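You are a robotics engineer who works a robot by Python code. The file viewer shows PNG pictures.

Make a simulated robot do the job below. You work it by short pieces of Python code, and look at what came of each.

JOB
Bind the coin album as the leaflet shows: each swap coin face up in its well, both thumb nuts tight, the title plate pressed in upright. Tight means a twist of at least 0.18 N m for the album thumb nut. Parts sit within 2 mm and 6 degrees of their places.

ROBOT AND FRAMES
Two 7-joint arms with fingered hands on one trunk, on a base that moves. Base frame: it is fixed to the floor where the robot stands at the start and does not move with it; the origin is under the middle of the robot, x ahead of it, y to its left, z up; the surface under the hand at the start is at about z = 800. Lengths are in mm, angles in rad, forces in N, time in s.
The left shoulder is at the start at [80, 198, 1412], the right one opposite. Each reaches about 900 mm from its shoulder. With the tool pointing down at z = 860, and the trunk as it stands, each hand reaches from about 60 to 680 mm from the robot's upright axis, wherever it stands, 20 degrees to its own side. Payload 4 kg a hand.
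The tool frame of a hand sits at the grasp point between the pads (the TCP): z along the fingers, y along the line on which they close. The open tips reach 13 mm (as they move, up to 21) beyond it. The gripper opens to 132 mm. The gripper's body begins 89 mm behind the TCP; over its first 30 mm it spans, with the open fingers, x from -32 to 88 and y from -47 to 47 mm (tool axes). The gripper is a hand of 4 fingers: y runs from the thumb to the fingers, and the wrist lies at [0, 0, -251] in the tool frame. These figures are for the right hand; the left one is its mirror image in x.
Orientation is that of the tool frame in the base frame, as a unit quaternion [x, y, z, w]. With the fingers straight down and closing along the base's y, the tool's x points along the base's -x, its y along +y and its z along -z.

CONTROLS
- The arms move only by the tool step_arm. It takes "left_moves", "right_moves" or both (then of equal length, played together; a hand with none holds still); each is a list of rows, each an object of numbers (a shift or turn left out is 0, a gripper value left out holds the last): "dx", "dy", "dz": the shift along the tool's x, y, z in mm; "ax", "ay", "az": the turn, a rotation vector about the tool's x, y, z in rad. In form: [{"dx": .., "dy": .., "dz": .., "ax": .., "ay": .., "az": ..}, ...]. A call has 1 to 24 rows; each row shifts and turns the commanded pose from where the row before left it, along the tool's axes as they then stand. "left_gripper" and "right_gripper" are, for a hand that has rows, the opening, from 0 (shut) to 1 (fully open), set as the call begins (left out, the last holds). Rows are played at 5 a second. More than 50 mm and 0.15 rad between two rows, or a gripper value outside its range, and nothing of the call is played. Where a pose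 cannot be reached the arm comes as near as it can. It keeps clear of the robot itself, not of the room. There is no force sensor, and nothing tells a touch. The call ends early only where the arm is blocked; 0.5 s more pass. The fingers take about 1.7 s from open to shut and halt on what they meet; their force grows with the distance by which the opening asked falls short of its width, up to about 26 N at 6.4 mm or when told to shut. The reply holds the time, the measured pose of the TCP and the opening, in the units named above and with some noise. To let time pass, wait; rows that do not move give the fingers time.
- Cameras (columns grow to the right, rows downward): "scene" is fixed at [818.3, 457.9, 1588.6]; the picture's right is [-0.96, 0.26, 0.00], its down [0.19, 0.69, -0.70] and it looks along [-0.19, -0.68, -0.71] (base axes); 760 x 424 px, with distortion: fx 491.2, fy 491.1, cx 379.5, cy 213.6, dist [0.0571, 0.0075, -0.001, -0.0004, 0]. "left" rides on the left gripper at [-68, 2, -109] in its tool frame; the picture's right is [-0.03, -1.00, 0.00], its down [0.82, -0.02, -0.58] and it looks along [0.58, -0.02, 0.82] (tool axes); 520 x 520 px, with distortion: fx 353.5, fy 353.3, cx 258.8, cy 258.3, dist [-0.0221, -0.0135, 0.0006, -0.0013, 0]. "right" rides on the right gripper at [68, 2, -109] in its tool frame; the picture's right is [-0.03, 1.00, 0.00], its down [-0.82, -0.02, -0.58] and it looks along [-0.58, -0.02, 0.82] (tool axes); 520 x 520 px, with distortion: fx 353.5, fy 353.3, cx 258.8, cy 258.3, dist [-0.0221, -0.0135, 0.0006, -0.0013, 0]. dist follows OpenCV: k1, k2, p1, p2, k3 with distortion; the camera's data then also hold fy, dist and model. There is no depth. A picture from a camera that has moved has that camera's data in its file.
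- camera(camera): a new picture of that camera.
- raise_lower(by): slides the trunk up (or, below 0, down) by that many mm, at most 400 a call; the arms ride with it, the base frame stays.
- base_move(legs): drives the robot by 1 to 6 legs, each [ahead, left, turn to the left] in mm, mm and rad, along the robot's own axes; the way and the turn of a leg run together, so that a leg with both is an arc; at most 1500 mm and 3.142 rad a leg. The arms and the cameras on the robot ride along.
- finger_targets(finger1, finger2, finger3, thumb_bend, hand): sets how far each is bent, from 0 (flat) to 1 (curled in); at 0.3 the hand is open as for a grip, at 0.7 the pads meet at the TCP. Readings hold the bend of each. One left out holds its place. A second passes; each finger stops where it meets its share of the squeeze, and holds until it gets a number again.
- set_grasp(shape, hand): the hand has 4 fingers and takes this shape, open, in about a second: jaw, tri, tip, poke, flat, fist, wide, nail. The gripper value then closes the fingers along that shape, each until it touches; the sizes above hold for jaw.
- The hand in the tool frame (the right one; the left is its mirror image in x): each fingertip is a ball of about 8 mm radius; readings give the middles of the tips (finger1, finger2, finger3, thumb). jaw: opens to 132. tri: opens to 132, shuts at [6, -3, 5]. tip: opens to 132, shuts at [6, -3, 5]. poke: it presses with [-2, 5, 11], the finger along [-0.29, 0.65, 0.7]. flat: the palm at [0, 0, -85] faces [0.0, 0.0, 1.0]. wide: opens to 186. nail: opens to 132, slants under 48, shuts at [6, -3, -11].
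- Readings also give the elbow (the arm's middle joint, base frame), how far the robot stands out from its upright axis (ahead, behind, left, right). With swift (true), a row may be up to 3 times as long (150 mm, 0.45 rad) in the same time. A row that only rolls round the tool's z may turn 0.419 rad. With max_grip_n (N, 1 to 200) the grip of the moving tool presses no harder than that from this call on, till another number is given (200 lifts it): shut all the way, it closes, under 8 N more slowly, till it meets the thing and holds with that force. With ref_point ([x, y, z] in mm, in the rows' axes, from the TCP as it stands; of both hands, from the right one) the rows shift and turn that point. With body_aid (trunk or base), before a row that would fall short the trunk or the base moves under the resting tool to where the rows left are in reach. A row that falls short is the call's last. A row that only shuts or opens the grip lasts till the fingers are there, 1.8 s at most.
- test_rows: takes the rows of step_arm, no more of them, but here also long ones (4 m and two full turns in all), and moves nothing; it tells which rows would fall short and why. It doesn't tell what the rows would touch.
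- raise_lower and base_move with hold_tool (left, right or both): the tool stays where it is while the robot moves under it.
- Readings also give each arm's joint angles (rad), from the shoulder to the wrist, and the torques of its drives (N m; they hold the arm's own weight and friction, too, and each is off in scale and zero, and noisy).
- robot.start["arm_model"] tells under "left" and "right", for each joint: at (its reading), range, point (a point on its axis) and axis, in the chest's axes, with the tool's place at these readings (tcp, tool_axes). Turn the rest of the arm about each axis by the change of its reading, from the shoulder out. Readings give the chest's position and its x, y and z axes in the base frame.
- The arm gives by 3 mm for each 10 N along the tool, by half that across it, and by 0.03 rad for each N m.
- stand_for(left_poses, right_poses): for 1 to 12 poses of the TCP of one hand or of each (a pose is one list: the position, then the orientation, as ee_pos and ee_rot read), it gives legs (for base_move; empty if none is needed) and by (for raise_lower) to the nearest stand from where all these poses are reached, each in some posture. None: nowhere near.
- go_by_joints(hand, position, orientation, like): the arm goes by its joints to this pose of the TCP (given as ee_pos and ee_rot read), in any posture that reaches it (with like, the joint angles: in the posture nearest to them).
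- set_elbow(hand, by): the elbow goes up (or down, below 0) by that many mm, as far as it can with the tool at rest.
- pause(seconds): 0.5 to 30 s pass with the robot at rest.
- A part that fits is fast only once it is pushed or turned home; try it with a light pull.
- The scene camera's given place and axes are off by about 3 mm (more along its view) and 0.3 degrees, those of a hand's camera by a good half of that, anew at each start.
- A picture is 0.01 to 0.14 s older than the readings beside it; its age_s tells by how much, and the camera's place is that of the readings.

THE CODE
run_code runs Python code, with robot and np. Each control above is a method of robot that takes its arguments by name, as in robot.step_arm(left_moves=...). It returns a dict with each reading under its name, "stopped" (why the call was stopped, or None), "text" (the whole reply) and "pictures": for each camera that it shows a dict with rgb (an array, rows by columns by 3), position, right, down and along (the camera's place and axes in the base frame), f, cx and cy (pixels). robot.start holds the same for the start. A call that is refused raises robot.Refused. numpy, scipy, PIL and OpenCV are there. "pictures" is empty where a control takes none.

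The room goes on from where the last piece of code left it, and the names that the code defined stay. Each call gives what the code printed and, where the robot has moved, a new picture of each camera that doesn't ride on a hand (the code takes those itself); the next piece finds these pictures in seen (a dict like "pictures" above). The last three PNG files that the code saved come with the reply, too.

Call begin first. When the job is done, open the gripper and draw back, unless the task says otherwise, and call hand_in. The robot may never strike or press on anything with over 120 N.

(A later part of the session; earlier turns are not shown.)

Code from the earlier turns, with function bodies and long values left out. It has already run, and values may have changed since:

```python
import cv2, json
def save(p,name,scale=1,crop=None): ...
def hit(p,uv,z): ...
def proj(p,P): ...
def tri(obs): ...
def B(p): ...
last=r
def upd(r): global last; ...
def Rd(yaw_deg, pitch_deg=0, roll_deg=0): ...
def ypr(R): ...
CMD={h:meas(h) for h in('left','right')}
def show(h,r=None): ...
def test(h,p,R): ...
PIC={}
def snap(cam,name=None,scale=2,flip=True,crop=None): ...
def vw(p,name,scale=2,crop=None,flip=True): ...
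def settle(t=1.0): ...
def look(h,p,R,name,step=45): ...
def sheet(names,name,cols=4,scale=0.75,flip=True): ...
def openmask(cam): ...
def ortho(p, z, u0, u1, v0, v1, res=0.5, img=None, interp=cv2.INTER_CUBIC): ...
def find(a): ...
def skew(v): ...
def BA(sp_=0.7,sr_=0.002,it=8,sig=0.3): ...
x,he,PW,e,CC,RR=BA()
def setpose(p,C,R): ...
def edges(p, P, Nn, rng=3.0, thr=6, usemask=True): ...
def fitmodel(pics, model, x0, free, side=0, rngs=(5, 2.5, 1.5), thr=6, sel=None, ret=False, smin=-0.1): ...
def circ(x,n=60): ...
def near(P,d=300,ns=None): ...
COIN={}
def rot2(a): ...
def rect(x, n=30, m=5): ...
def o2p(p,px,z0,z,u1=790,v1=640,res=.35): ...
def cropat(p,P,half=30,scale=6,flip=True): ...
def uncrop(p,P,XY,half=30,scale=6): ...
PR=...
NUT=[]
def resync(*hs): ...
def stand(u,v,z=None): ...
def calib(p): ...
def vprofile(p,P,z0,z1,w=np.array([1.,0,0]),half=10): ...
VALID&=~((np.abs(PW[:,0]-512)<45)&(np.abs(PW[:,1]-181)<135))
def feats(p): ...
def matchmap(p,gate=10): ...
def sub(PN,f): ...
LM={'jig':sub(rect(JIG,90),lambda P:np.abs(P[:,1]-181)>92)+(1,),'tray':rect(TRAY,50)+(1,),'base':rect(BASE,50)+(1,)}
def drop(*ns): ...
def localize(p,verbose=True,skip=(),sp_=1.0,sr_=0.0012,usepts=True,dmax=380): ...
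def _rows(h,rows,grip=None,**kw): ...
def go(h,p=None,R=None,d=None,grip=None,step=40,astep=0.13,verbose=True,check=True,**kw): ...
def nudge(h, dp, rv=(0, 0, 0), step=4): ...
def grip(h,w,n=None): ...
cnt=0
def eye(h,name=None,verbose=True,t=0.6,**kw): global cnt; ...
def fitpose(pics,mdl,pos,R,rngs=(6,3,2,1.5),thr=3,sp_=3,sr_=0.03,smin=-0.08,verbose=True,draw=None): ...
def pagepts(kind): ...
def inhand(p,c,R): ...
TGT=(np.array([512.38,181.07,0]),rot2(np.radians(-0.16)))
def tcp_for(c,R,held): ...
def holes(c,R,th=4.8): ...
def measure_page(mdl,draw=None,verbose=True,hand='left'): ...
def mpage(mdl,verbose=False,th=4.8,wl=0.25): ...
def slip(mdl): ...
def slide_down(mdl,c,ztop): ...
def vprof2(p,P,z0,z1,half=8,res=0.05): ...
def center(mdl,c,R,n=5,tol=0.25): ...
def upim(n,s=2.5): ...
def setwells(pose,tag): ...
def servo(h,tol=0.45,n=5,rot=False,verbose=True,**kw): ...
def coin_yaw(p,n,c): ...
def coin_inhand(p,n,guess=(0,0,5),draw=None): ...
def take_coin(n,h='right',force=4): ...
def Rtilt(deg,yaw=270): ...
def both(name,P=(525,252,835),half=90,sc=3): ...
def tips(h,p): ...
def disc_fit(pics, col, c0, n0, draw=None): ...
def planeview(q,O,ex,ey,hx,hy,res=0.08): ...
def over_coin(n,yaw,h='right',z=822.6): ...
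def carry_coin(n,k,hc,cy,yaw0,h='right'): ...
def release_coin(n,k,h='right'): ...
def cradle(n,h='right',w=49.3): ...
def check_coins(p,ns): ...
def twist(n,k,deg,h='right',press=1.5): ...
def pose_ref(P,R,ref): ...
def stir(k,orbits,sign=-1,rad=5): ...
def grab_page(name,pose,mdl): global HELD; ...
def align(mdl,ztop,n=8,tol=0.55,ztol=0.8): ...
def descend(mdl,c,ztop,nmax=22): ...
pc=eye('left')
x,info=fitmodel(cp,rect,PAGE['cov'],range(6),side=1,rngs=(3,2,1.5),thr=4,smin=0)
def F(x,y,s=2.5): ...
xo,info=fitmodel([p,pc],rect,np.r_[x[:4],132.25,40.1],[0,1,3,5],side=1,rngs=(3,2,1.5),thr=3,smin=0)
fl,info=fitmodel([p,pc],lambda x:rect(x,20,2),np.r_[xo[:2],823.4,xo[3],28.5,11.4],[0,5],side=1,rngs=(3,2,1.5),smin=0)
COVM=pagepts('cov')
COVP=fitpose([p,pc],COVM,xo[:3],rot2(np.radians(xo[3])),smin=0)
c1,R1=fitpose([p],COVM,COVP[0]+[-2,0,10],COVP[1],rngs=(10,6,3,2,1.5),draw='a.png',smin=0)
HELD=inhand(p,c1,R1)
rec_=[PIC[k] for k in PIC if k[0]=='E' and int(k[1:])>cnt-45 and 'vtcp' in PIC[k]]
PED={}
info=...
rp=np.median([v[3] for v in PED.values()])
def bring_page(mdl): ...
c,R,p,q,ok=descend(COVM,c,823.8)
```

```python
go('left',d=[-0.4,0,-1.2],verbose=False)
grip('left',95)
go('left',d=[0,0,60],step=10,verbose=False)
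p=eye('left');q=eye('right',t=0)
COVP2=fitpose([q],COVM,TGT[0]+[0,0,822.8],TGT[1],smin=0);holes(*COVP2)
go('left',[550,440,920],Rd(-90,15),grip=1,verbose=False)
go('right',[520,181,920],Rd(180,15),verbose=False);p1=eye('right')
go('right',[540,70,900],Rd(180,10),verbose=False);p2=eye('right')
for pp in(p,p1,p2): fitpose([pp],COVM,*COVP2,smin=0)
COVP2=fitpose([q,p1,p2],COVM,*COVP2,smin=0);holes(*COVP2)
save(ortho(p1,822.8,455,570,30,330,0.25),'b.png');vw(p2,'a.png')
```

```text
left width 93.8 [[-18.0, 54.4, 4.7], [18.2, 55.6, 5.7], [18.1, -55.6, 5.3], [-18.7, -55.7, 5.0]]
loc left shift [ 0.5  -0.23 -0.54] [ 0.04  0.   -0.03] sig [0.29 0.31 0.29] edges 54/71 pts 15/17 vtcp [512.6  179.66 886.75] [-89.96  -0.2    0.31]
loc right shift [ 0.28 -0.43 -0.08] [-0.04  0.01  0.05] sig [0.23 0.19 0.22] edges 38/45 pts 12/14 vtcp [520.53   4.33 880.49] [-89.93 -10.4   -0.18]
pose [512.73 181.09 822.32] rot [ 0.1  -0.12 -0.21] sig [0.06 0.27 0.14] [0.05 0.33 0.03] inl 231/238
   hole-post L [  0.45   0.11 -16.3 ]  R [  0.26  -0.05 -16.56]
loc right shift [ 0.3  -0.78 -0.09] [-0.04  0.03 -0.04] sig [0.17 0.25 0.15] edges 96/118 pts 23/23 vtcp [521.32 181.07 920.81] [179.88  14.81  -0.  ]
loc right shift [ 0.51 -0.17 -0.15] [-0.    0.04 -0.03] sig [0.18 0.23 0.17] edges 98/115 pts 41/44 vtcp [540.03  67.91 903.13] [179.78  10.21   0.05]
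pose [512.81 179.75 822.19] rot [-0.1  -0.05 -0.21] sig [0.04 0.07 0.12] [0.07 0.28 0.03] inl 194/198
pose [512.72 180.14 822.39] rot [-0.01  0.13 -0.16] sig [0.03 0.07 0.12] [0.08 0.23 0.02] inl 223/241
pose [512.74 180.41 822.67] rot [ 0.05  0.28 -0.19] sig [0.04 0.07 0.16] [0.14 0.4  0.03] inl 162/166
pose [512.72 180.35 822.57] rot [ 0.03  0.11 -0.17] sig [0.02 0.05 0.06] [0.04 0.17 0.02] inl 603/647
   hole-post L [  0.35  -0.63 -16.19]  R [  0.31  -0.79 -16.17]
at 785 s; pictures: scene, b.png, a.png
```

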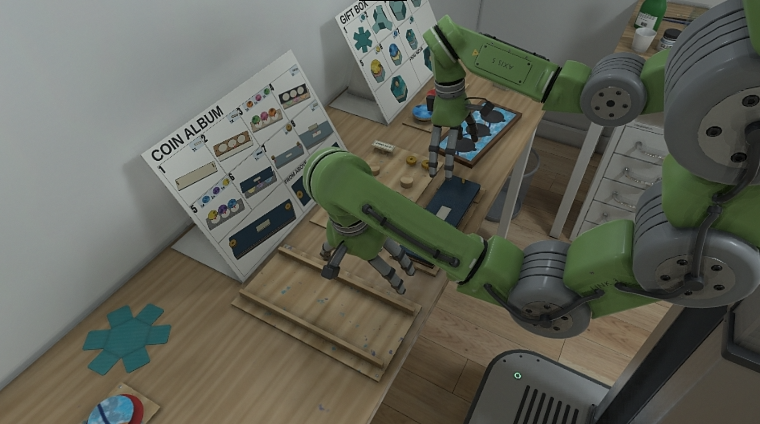

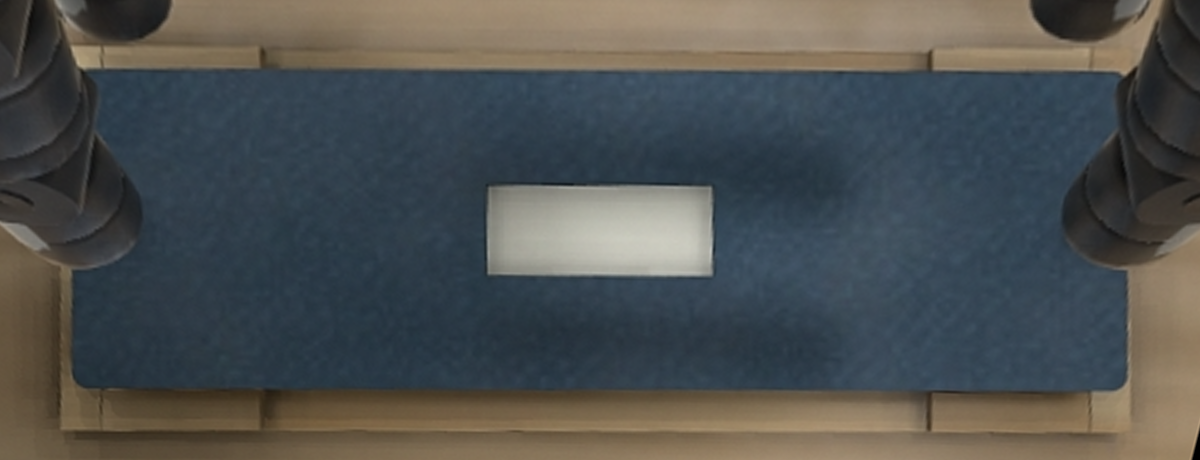

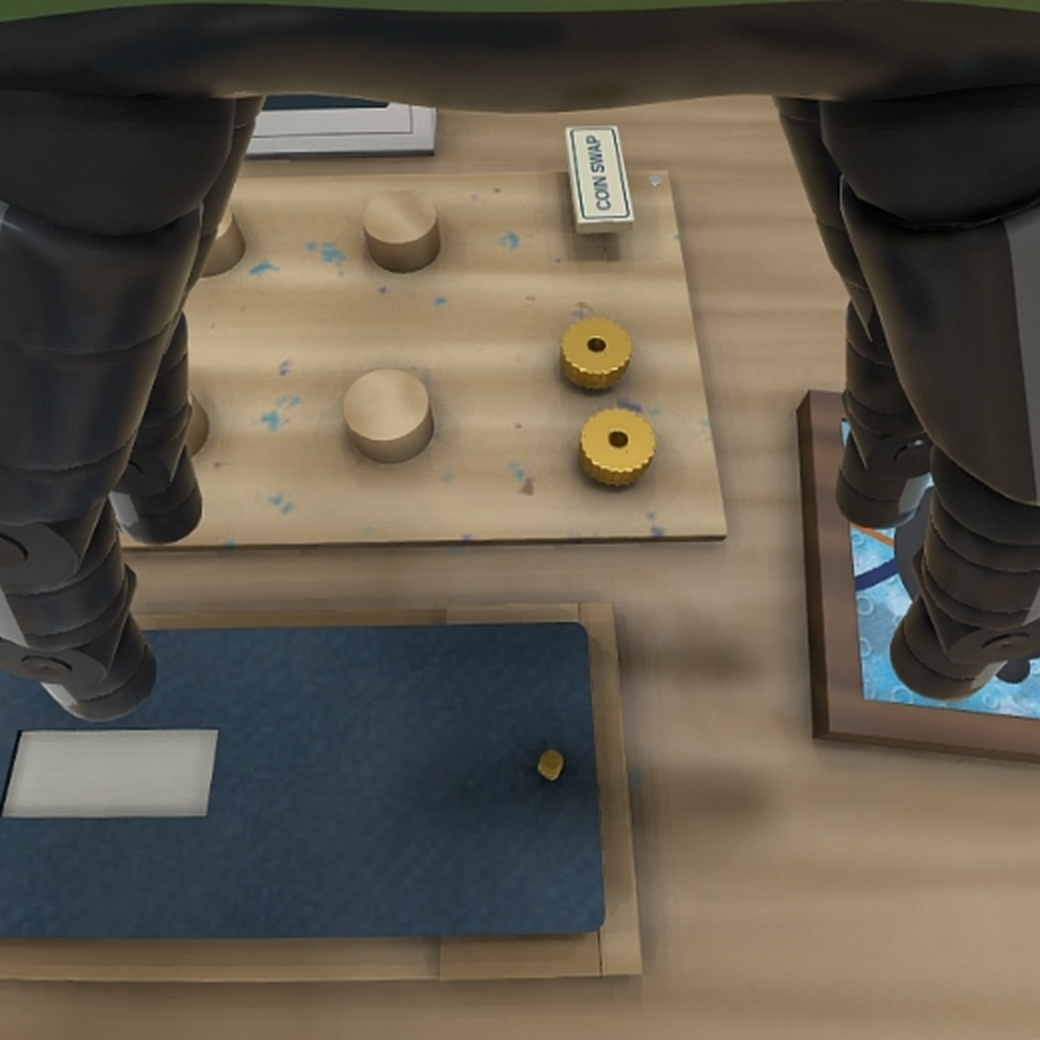

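```python
LM['cv']=rect(np.r_[COVP2[0],-0.17,132.2,40.1],50)+(1,)
LM['rec']=rect(np.r_[COVP2[0],-0.17,28.5,11.45],12,2)+(-1,)
go('right',[560,60,900],Rd(180,0),verbose=False)
ims=[]
for sh in('tri','tip'):
    upd(robot.set_grasp(shape=sh,hand='right'));settle(0.5);print(sh,last['right_gripper_width'],last['right_fingertips'])
    for w in(60,36,22):
        grip('right',w,20)
    ims.append(snap('right')['rgb'][::-1,::-1])
save(np.hstack(ims),'a.png',1.5)
qq=[pp for pp in rec_ if pp['cam']=='left' and abs(pp['position'][1]-250)<10]
save(np.hstack([vprof2(q,NUT[1][:3],800,826,16,0.06),vprof2(PIC['CL8'],NUT[1][:3],800,826,16,0.06),vprof2(PIC['CR10'],NUT[0][:3],800,826,16,0.06)]),'b.png')
```

```text
tri 132.2 [[17.6, 73.8, 5.5], [-17.8, 73.7, 6.0], [-18.1, -74.7, 5.0], [19.1, -73.7, 6.2]]
right width 59.9 [[17.5, 37.9, 4.4], [-17.9, 37.2, 4.3], [-18.0, -36.9, 5.1], [18.6, -37.7, 3.8]]
right width 36.1 [[17.8, 24.8, 4.2], [-18.2, 26.4, 4.7], [-18.2, -24.7, 5.0], [19.0, -26.0, 5.3]]
right width 20.7 [[17.9, 19.1, 5.4], [-17.3, 19.1, 5.4], [-18.4, -18.4, 5.1], [19.2, -18.8, 6.0]]
tip 131.6 [[18.4, 72.7, 5.4], [-18.2, 74.2, 4.4], [-18.3, -73.0, 5.1], [19.4, -75.0, 4.8]]
right width 59.9 [[18.4, 37.3, 4.5], [-18.3, 38.1, 4.7], [-17.2, -38.1, 5.2], [19.1, -37.9, 6.3]]
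right width 36.3 [[18.2, 26.3, 5.2], [-17.9, 25.6, 4.9], [-17.5, -25.6, 5.1], [19.4, -25.6, 4.8]]
right width 20.6 [[17.8, 19.1, 5.6], [-18.3, 17.0, 5.1], [-17.8, -19.1, 5.2], [18.4, -19.0, 5.5]]
at 801 s; pictures: scene, a.png, b.png
```

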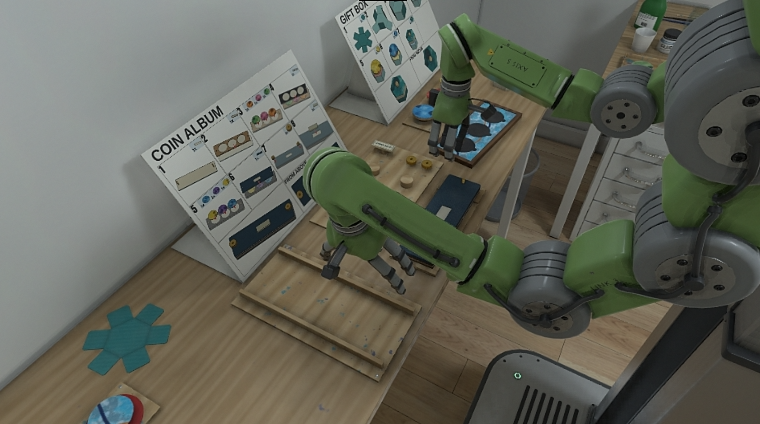

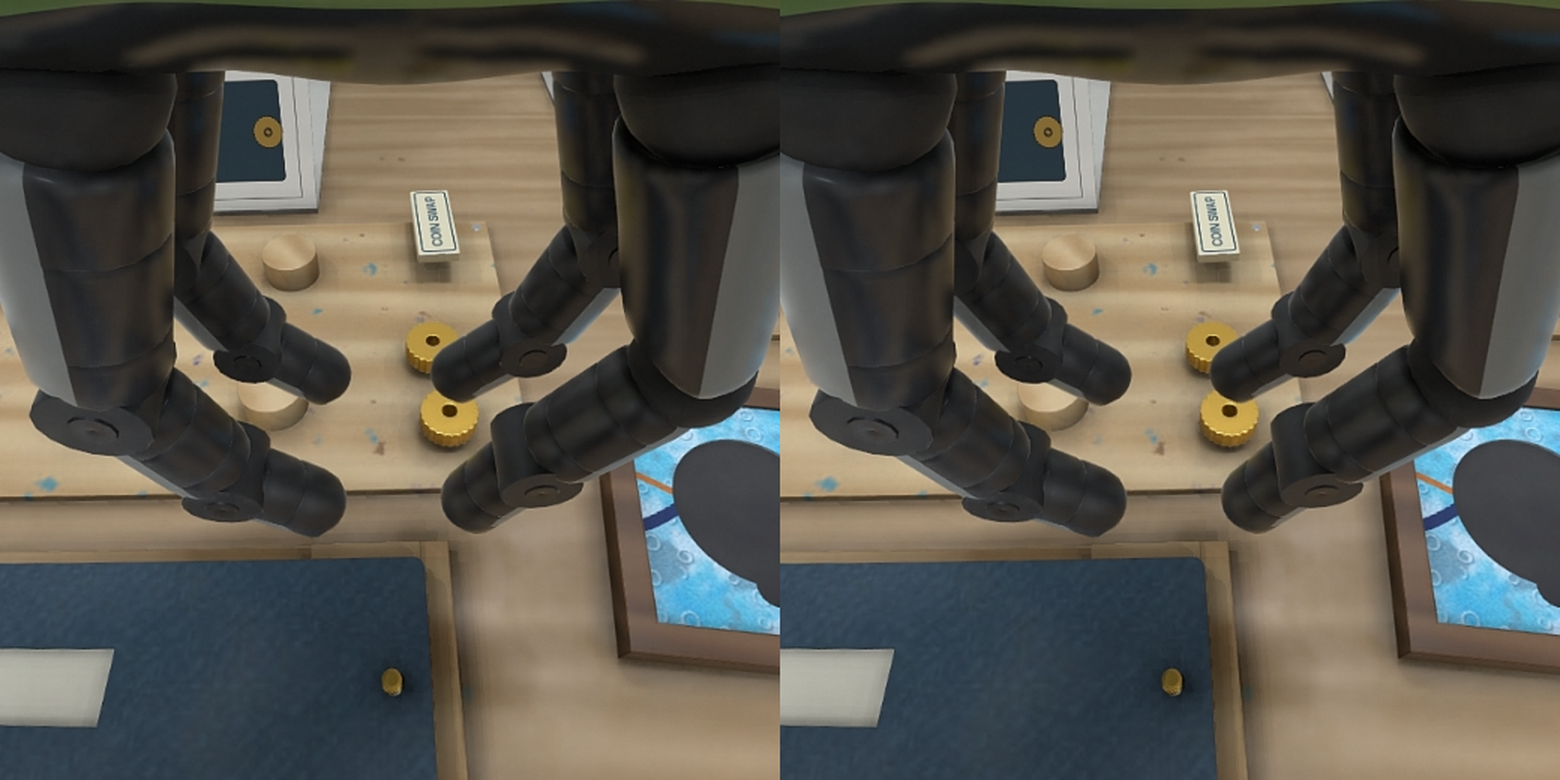

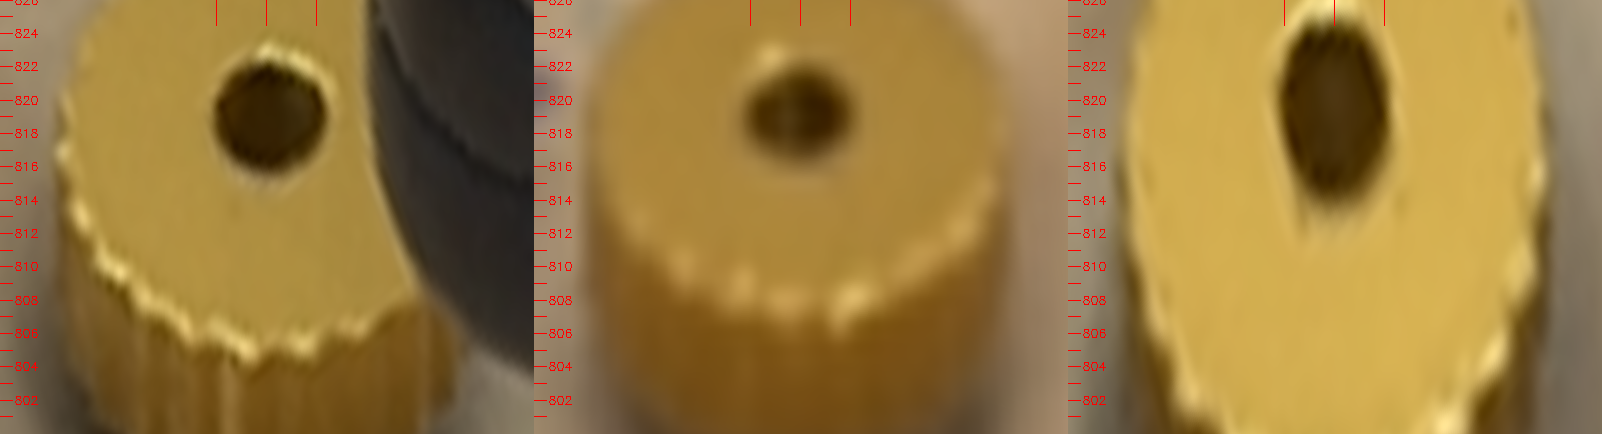

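```python
upd(robot.set_grasp(shape='jaw',hand='right'))
for R_,P_ in((Rd(180,-22),[600,33,862]),):
    print(test('right',P_,R_).split('\n')[0])
go('right',[600,33,862],Rd(180,-22),step=15)
ps_=eye('right')
def side(p,C,r,z0,z1,half=16,res=0.06):
    d=p['position']-np.array(C);d[2]=0;d/=np.linalg.norm(d)
    return vprof2(p,np.array(C)+r*d,z0,z1,half,res)
save(np.hstack([side(ps_,NUT[1][:3],12.3,798,830),side(ps_,NUT[0][:3],12.3,798,830),side(ps_,[738.1,31.3,826],28,798,830)]),'b.png')
vw(ps_,'a.png',1.5)
```

```text
every row is in reach
right pos [599.5  32.5 862.2] ypr [179.94 -21.84  -0.13] err [-0.5 -0.5  0.2] [ 0.12  0.16 -0.01] w 131.7 stopped None
loc right shift [-0.38 -0.49  0.29] [ 0.   -0.   -0.03] sig [0.08 0.19 0.22] edges 71/103 pts 17/23 vtcp [599.59  32.28 862.35] [179.93 -22.    -0.19]
at 804 s; pictures: scene, b.png, a.png
```

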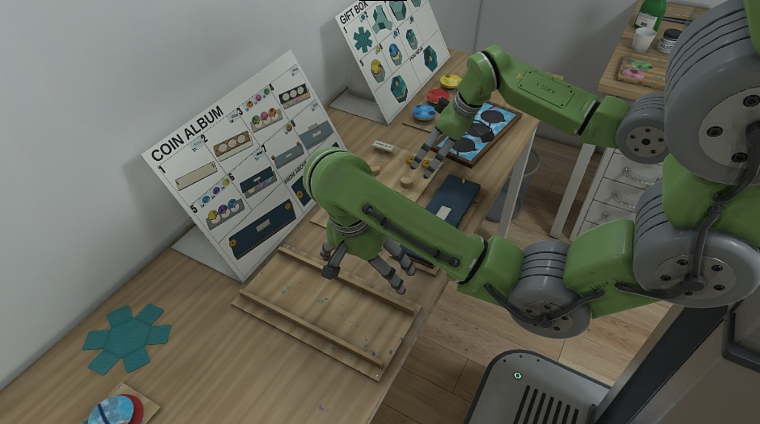

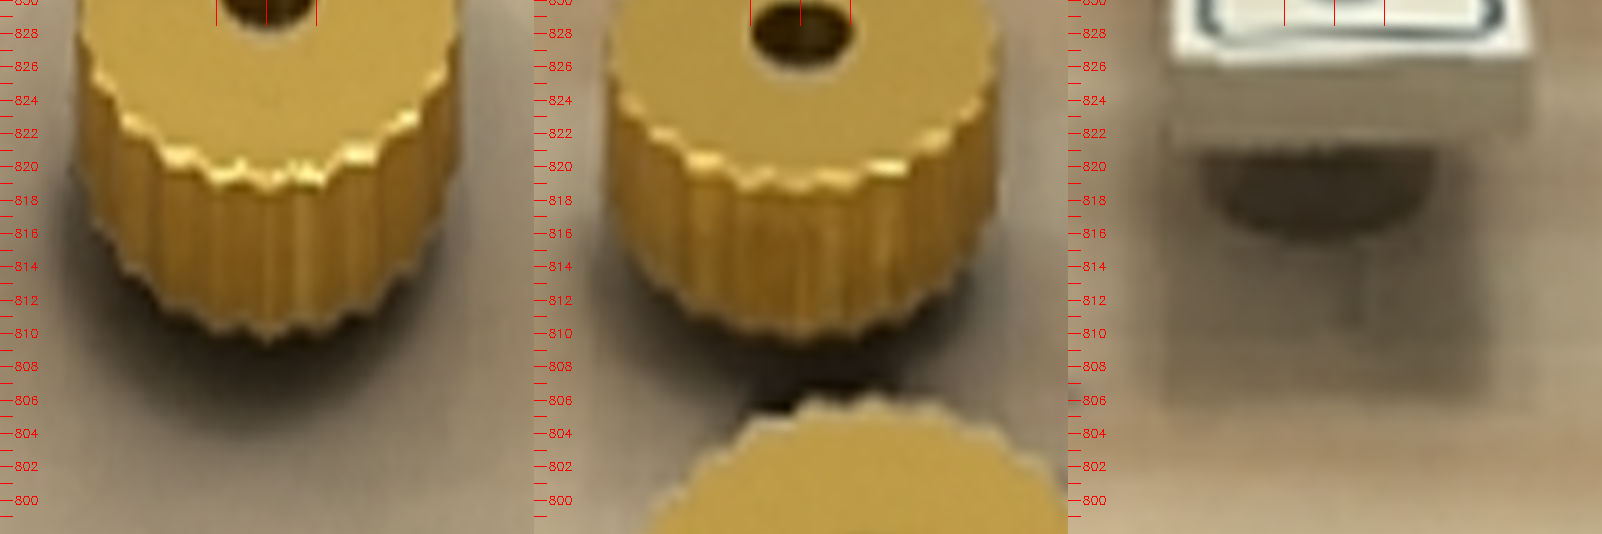

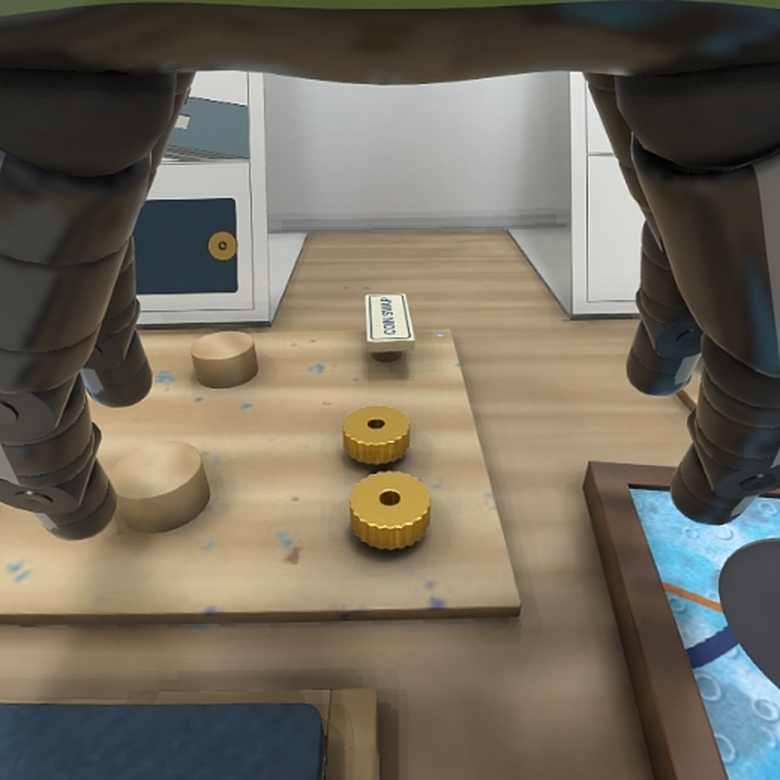

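```python
P,N=circ(np.array([0,0,0,12.3]),96);Ph,Nh=circ(np.array([0,0,0,3.35]),32)
NUTM=[np.r_[P,Ph],np.r_[N,Nh],np.r_[np.ones(96),np.zeros(32)]]
REFN=np.array([18.3,0,5.0])
def over_nut(i,yaw=180):
    C=NUT[i][:3].copy()
    go('right',*pose_ref([C[0],C[1],865],Rd(yaw),REFN),grip=37/131.6,verbose=False)
    go('right',*pose_ref([C[0],C[1],834],Rd(yaw),REFN),step=10,verbose=False);p=servo('right',tol=0.6)
    c,R=fitpose([p],NUTM,C,np.eye(3),smin=0,sr_=0.002);print('nut vs map',c-C)
    go('right',*pose_ref([C[0],C[1],816.4],Rd(yaw),REFN),step=4,verbose=False);p=servo('right',tol=0.45)
    c,R=fitpose([p],NUTM,C,np.eye(3),smin=0,sr_=0.002,draw='a.png');tp,tR=p['vtcp'];print('in hand',tR.T@(c-tp),last['right_fingertips'])
    return p
go('right',[620,35,890],Rd(180),verbose=False)
p=over_nut(0)
```

```text
servo 1 at [675.07  37.83 838.72] err [ 0.14  0.41 -0.28] [ 0.07  0.02 -0.1 ]
pose [655.81  37.47 821.79] rot [-0.  0. -0.] sig [0.21 0.04 0.45] [0.11 0.11 0.11] inl 62/88
nut vs map [-0.81  0.05  3.03]
 servo 1 at [674.57  37.64 821.84] err [-0.36  0.22  0.44] [ 0.01  0.05 -0.09]
pose [655.57  37.44 821.75] rot [ 0.  0. -0.] sig [0.21 0.04 0.39] [0.11 0.11 0.11] inl 62/88
in hand [19.   -0.23  0.12] [[18.3, 27.8, 5.5], [-17.7, 25.6, 4.5], [-18.1, -27.6, 6.0], [18.9, -25.8, 5.2]]
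at 813 s; pictures: scene, a.png
```

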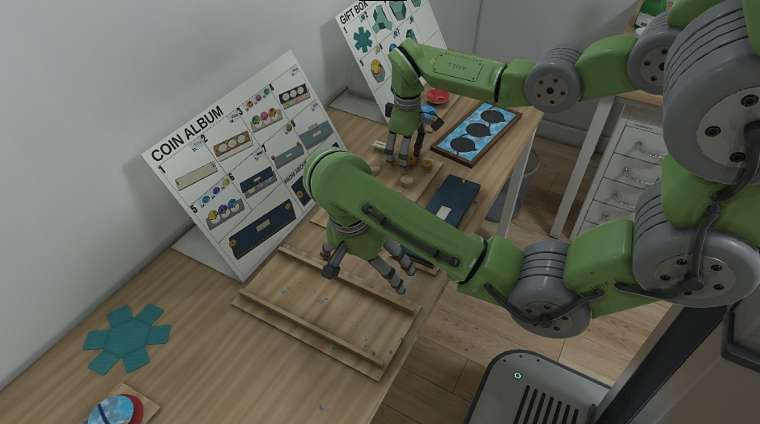

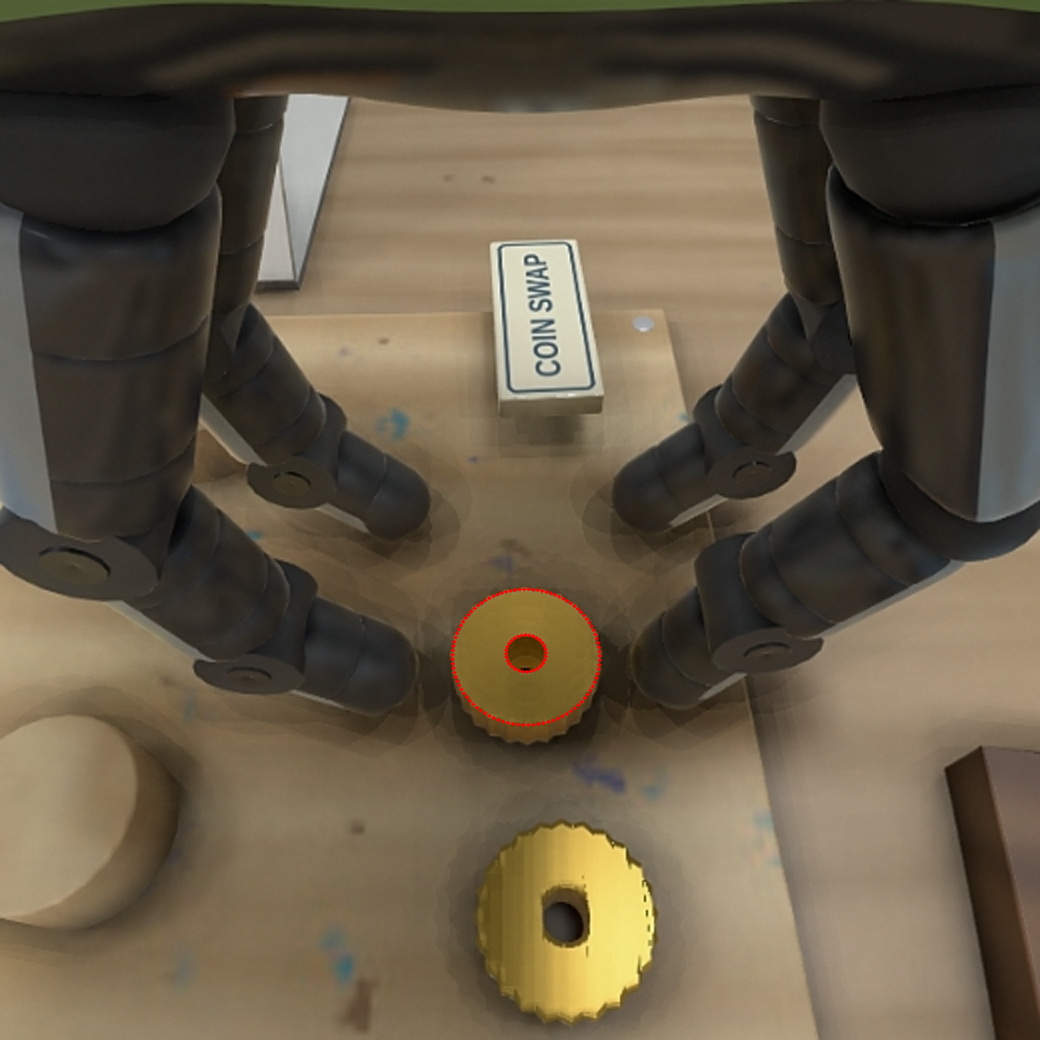

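```python
xo,i1=fitmodel([p],lambda x:circ(x,96),np.r_[NUT[0][:2],818.95,12.5],[0,1,3],side=1,rngs=(3,2,1.5),smin=0,thr=3)
xh,i2=fitmodel([p],lambda x:circ(x,32),np.r_[NUT[0][:2],818.95,3.4],[0,1,3],rngs=(3,2,1.5),thr=3);print(xo,i1,xh,i2)
P,N=circ(np.array([0,0,0,12.6]),96);Ph,Nh=circ(np.array([0,0,0,xh[3]]),32)
NUTM=[np.r_[P,Ph],np.r_[N,Nh],np.r_[np.ones(96),np.zeros(32)]]
c,R=fitpose([p],NUTM,NUT[0][:3],np.eye(3),smin=0,sr_=0.002)
grip('right',0,10);LM.pop('nut0');VALID[np.linalg.norm(PW[:,:2]-NUT[0][:2],axis=1)<15]=False
settle(0.6);print(last['right_gripper_width'],last['right_fingertips'])
go('right',d=[0,0,12],step=4,verbose=False)
p=eye('right');tp,tR=p['vtcp']
c,R=fitpose([p],NUTM,tp+tR@[18.3,0,2.7],np.eye(3),smin=0,sr_=0.002,draw='a.png');print('in hand',tR.T@(c-tp),last['right_fingertips'])
```

```text
[656.8   37.39 818.95  12.7 ] (56, 0.39) [656.85  37.41 818.95   3.34] (32, 0.06)
pose [656.6   37.42 819.48] rot [-0.  0.  0.] sig [0.2  0.04 0.37] [0.11 0.11 0.11] inl 64/88
right width 14.2 [[17.2, 19.8, 5.2], [-18.3, 6.2, 5.6], [-18.5, -7.5, 5.7], [18.9, -17.8, 5.2]]
12.2 [[17.9, 18.1, 4.7], [-18.0, 4.4, 5.6], [-18.2, -5.4, 5.9], [18.5, -16.7, 5.0]]
loc right shift [ 0.64 -0.13 -0.4 ] [-0.01 -0.01  0.  ] sig [0.13 0.15 0.18] edges 28/54 pts 6/11 vtcp [674.82  37.5  834.16] [179.95   0.08  -0.04]
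pose [657.42  38.01 831.31] rot [0.01 0.   0.  ] sig [0.24 0.04 0.45] [0.11 0.11 0.11] inl 56/77
in hand [17.39  0.49  2.87] [[17.9, 18.1, 4.7], [-18.0, 4.4, 5.6], [-18.2, -5.4, 5.9], [18.5, -16.7, 5.0]]
at 817 s; pictures: scene, a.png
```

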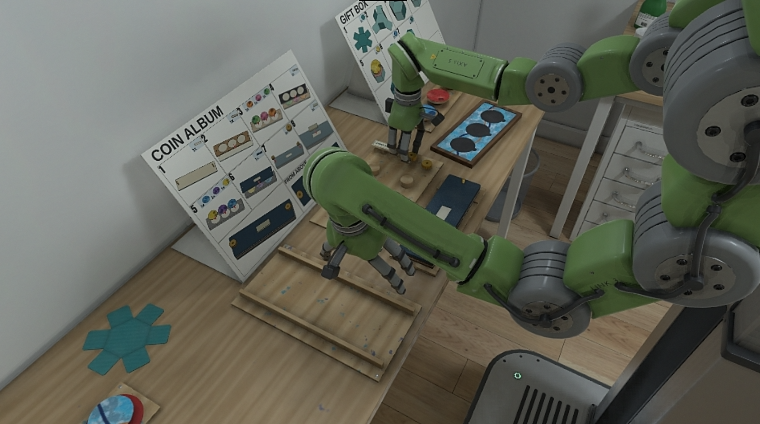

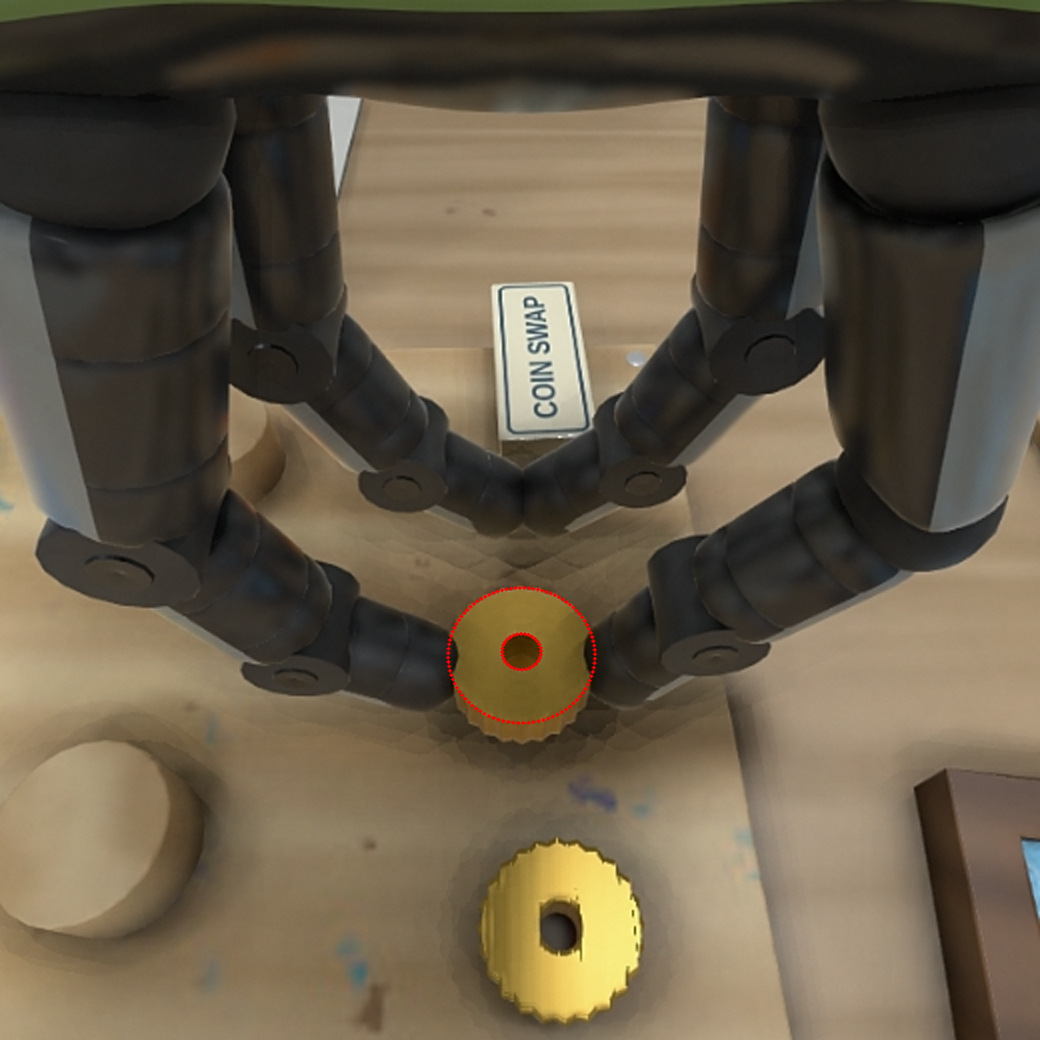

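```python
def allow(h='right'): return [l for l in last['text'].split('\n') if 'joints allow' in l]
def nut_inhand(p,guess):
    tp,tR=p['vtcp'];c,R=fitpose([p],NUTM,tp+tR@np.array(guess),np.eye(3),smin=0,sr_=0.002,sp_=1.0,verbose=False);return tR.T@(c-tp),c
HN=np.array([17.5,0.5,2.6])
go('right',d=[0,0,40],step=10,verbose=False)
go('left',[520,235,880],Rd(-90,20),verbose=False)
go('right',*pose_ref([PR[0],PR[1],870],Rd(280),HN),step=15,astep=0.12,verbose=False);print(allow(),last['right_joint angles'])
print(test('right',*pose_ref([PR[0],PR[1],870],Rd(385),HN)).split('\n')[0])
go('right',*pose_ref([PR[0],PR[1],870],Rd(385),HN),step=15,astep=0.12,verbose=False);print(allow(),last['right_joint angles'])
go('right',*pose_ref([PR[0],PR[1],853],Rd(385),HN),step=5,verbose=False)
p=servo('right',tol=0.4);localize(p);q=eye('left',t=0)
print(nut_inhand(p,HN))
save(np.hstack([cv2.resize(p['rgb'][::-1,::-1],(840,840),interpolation=cv2.INTER_CUBIC),cropat(q,PR+[0,0,8],42,10)]),'a.png')
```

```text
["right joints allow a turn about the tool's z of: [4.014, -2.269]"] [-0.056, -0.661, 1.265, 1.073, 2.449, 2.061, -0.82]
every row is in reach
["right joints allow a turn about the tool's z of: [5.934, -0.349]"] [0.026, -0.81, 1.468, 0.942, 2.51, 1.953, -2.679]
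 servo 3 at [496.    54.26 855.94] err [0.03 0.05 0.34] [0.22 0.02 0.01]
loc right shift [ 0.05  0.23 -0.3 ] [ 0.   -0.01 -0.07] sig [0.19 0.18 0.09] edges 60/81 pts 2/2 vtcp [496.    54.26 855.94] [25.01  0.08  0.2 ]
loc left shift [ 0.22  1.   -0.11] [0.09 0.   0.06] sig [0.15 0.15 0.14] edges 177/204 pts 10/10 vtcp [520.27 235.13 878.27] [-90.12  20.06   0.18]
(array([17.47,  1.05,  2.71]), array([512.27,  60.7 , 853.25]))
at 833 s; pictures: scene, a.png
```

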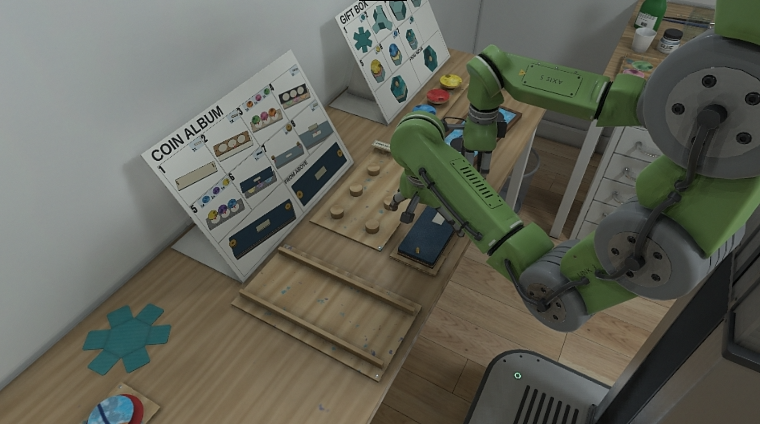

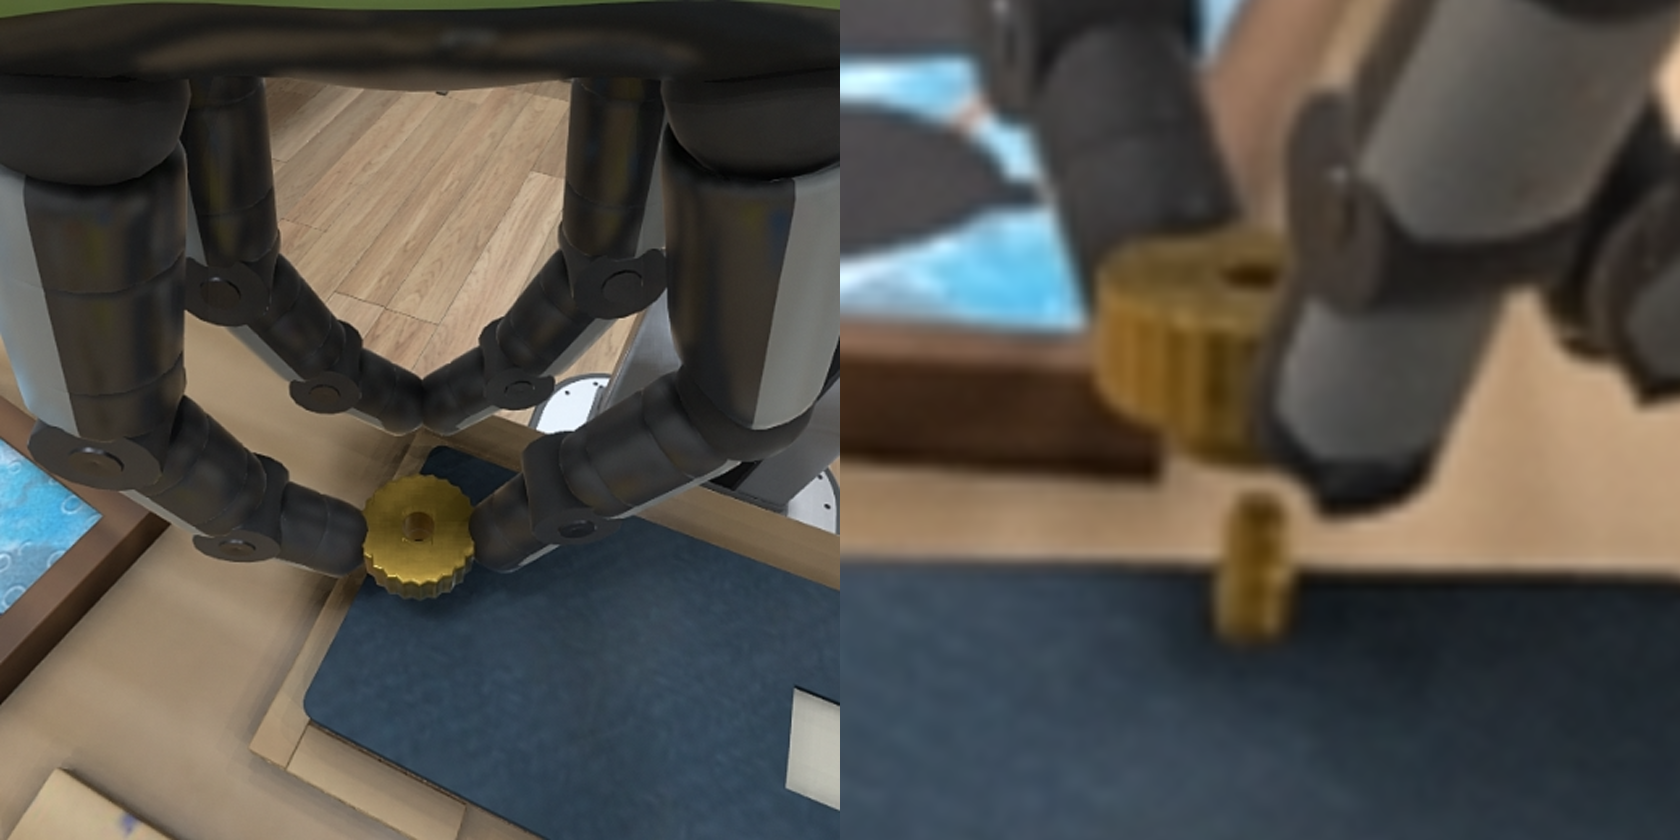

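```python
hn,c=nut_inhand(p,HN)
Pn,e=tri([(p,proj(p,c)),(q,uncrop(q,PR+[0,0,8],(410,275),42,10))]);print('nut top',Pn,e,'post in left view',hit(q,uncrop(q,PR+[0,0,8],(416,503),42,10),833.9))
tp,tR=p['vtcp'];HN=(tR.T@(Pn-tp)+hn)/2;print(HN)
def nut_state(post,show=False):
    p=eye('right',verbose=False);hn,c=nut_inhand(p,HN);tp,tR=p['vtcp']
    cmd=CMD['right'][0]+CMD['right'][1]@HN;act=tp+tR@HN
    print('  nut',c-[post[0],post[1],0],'by hand',act-[post[0],post[1],0],'lag z',round(act[2]-cmd[2],2),'slip',hn-HN,'yaw',ypr(tR).round(1),'tq7',last['right_joint torques'][6])
    return p,c,act
def set_nut(post,yaw):
    go('right',*pose_ref([post[0],post[1],850],Rd(yaw),HN),step=3,verbose=False);servo('right',tol=0.3,n=6)
    for i in range(8):
        go('right',d=[0,0,-1.2],verbose=False);p,c,act=nut_state(post)
        if act[2]-(CMD['right'][0]+CMD['right'][1]@HN)[2]>1.3: break
        e=np.r_[post[:2]-act[:2],0]
        if np.linalg.norm(e)>0.35: nudge('right',0.5*e)
    return p
p=set_nut(PR,385)
q=eye('left',verbose=False)
save(np.hstack([cropat(p,PR+[0,0,12],70,6),cropat(q,PR+[0,0,8],42,10)]),'a.png')
```

```text
nut top [512.95  60.94 854.23] [np.float64(0.7265378842340494), np.float64(0.3053930034361932)] post in left view [512.02  60.02 833.9 ]
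[17.82  1.08  2.22]
 servo 2 at [495.65  54.75 852.14] err [ 0.22  0.15 -0.08] [0.38 0.2  0.03]
  nut [  0.05  -0.37 848.4 ] by hand [  0.09  -0.45 848.32] lag z -0.48 slip [ 0.   -0.09 -0.08] yaw [25.1  0.   0.2] tq7 0.1
  nut [ -0.1    0.08 847.09] by hand [  0.28   0.32 847.52] lag z -0.08 slip [-0.45  0.06  0.43] yaw [25.   0.   0.2] tq7 0.08
  nut [  0.57   0.31 847.  ] by hand [  0.29   0.42 846.13] lag z -0.27 slip [ 0.2   0.21 -0.87] yaw [25.  -0.   0.3] tq7 0.03
  nut [ -0.4   -0.19 844.81] by hand [ -0.27   0.07 845.  ] lag z -0.2 slip [-0.23  0.18  0.19] yaw [25.1  0.1  0.2] tq7 0.05
  nut [ -0.49  -1.01 842.7 ] by hand [ -0.18  -0.73 843.21] lag z -0.79 slip [-0.4   0.12  0.51] yaw [25.  -0.1  0.3] tq7 0.06
  nut [ -0.93  -0.8  842.07] by hand [ -0.67  -0.52 842.48] lag z -0.32 slip [-0.35  0.15  0.41] yaw [25.  -0.1  0.2] tq7 0.08
  nut [ -0.22  -0.47 840.17] by hand [ -0.02  -0.19 840.49] lag z -1.11 slip [-0.31  0.17  0.33] yaw [25.1 -0.1  0.3] tq7 0.09
  nut [  0.01  -0.61 840.25] by hand [  0.41  -0.22 840.46] lag z 0.06 slip [-0.53  0.18  0.21] yaw [25.1 -0.   0.2] tq7 0.04
at 848 s; pictures: scene, a.png
```

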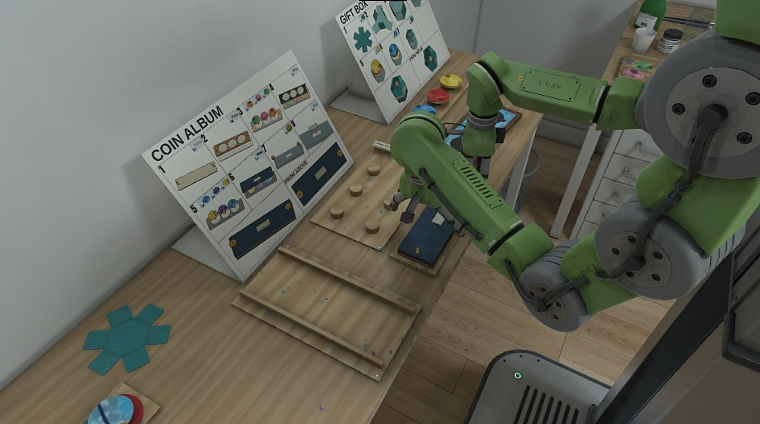

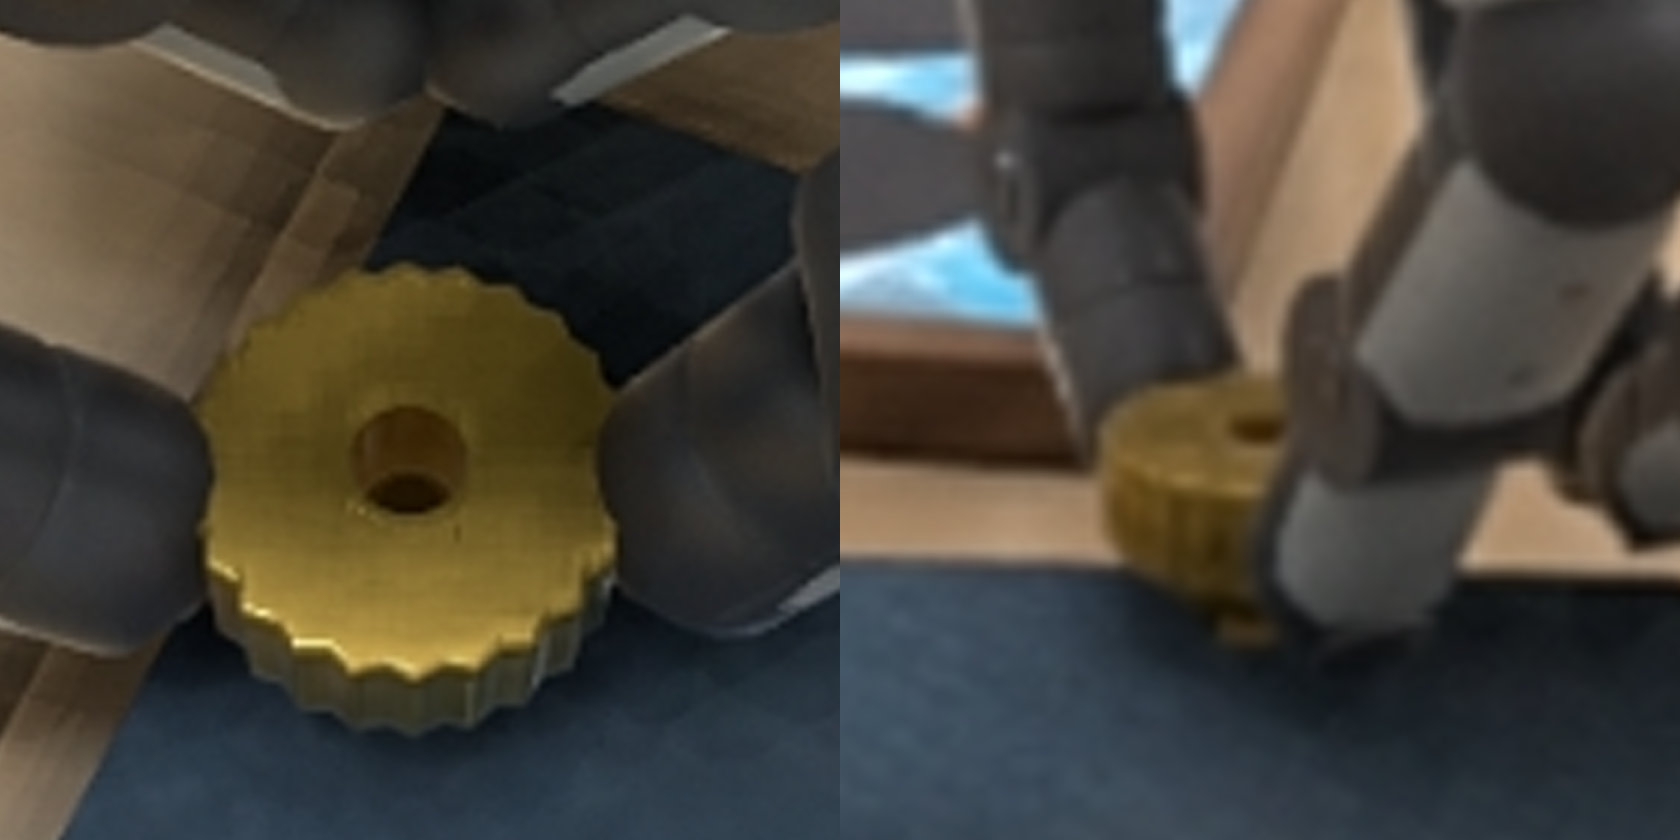

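```python
for i in range(3):
    go('right',d=[0,0,-1.0],verbose=False);p,c,act=nut_state(PR)
    if act[2]-(CMD['right'][0]+CMD['right'][1]@HN)[2]>1.3: break
print(last['right_joint torques'])
```

```text
nut [  0.08  -0.63 840.27] by hand [  0.22  -0.36 840.39] lag z 0.99 slip [-0.25  0.19  0.11] yaw [25.1  0.   0.3] tq7 0.06
  nut [  0.19  -0.55 840.65] by hand [  0.6   -0.23 839.71] lag z 1.31 slip [-0.5   0.12 -0.94] yaw [25.   0.2  0.3] tq7 0.04
[-0.4, 3.38, 8.76, 5.44, 0.51, 0.15, 0.04]
at 850 s; pictures: scene
```

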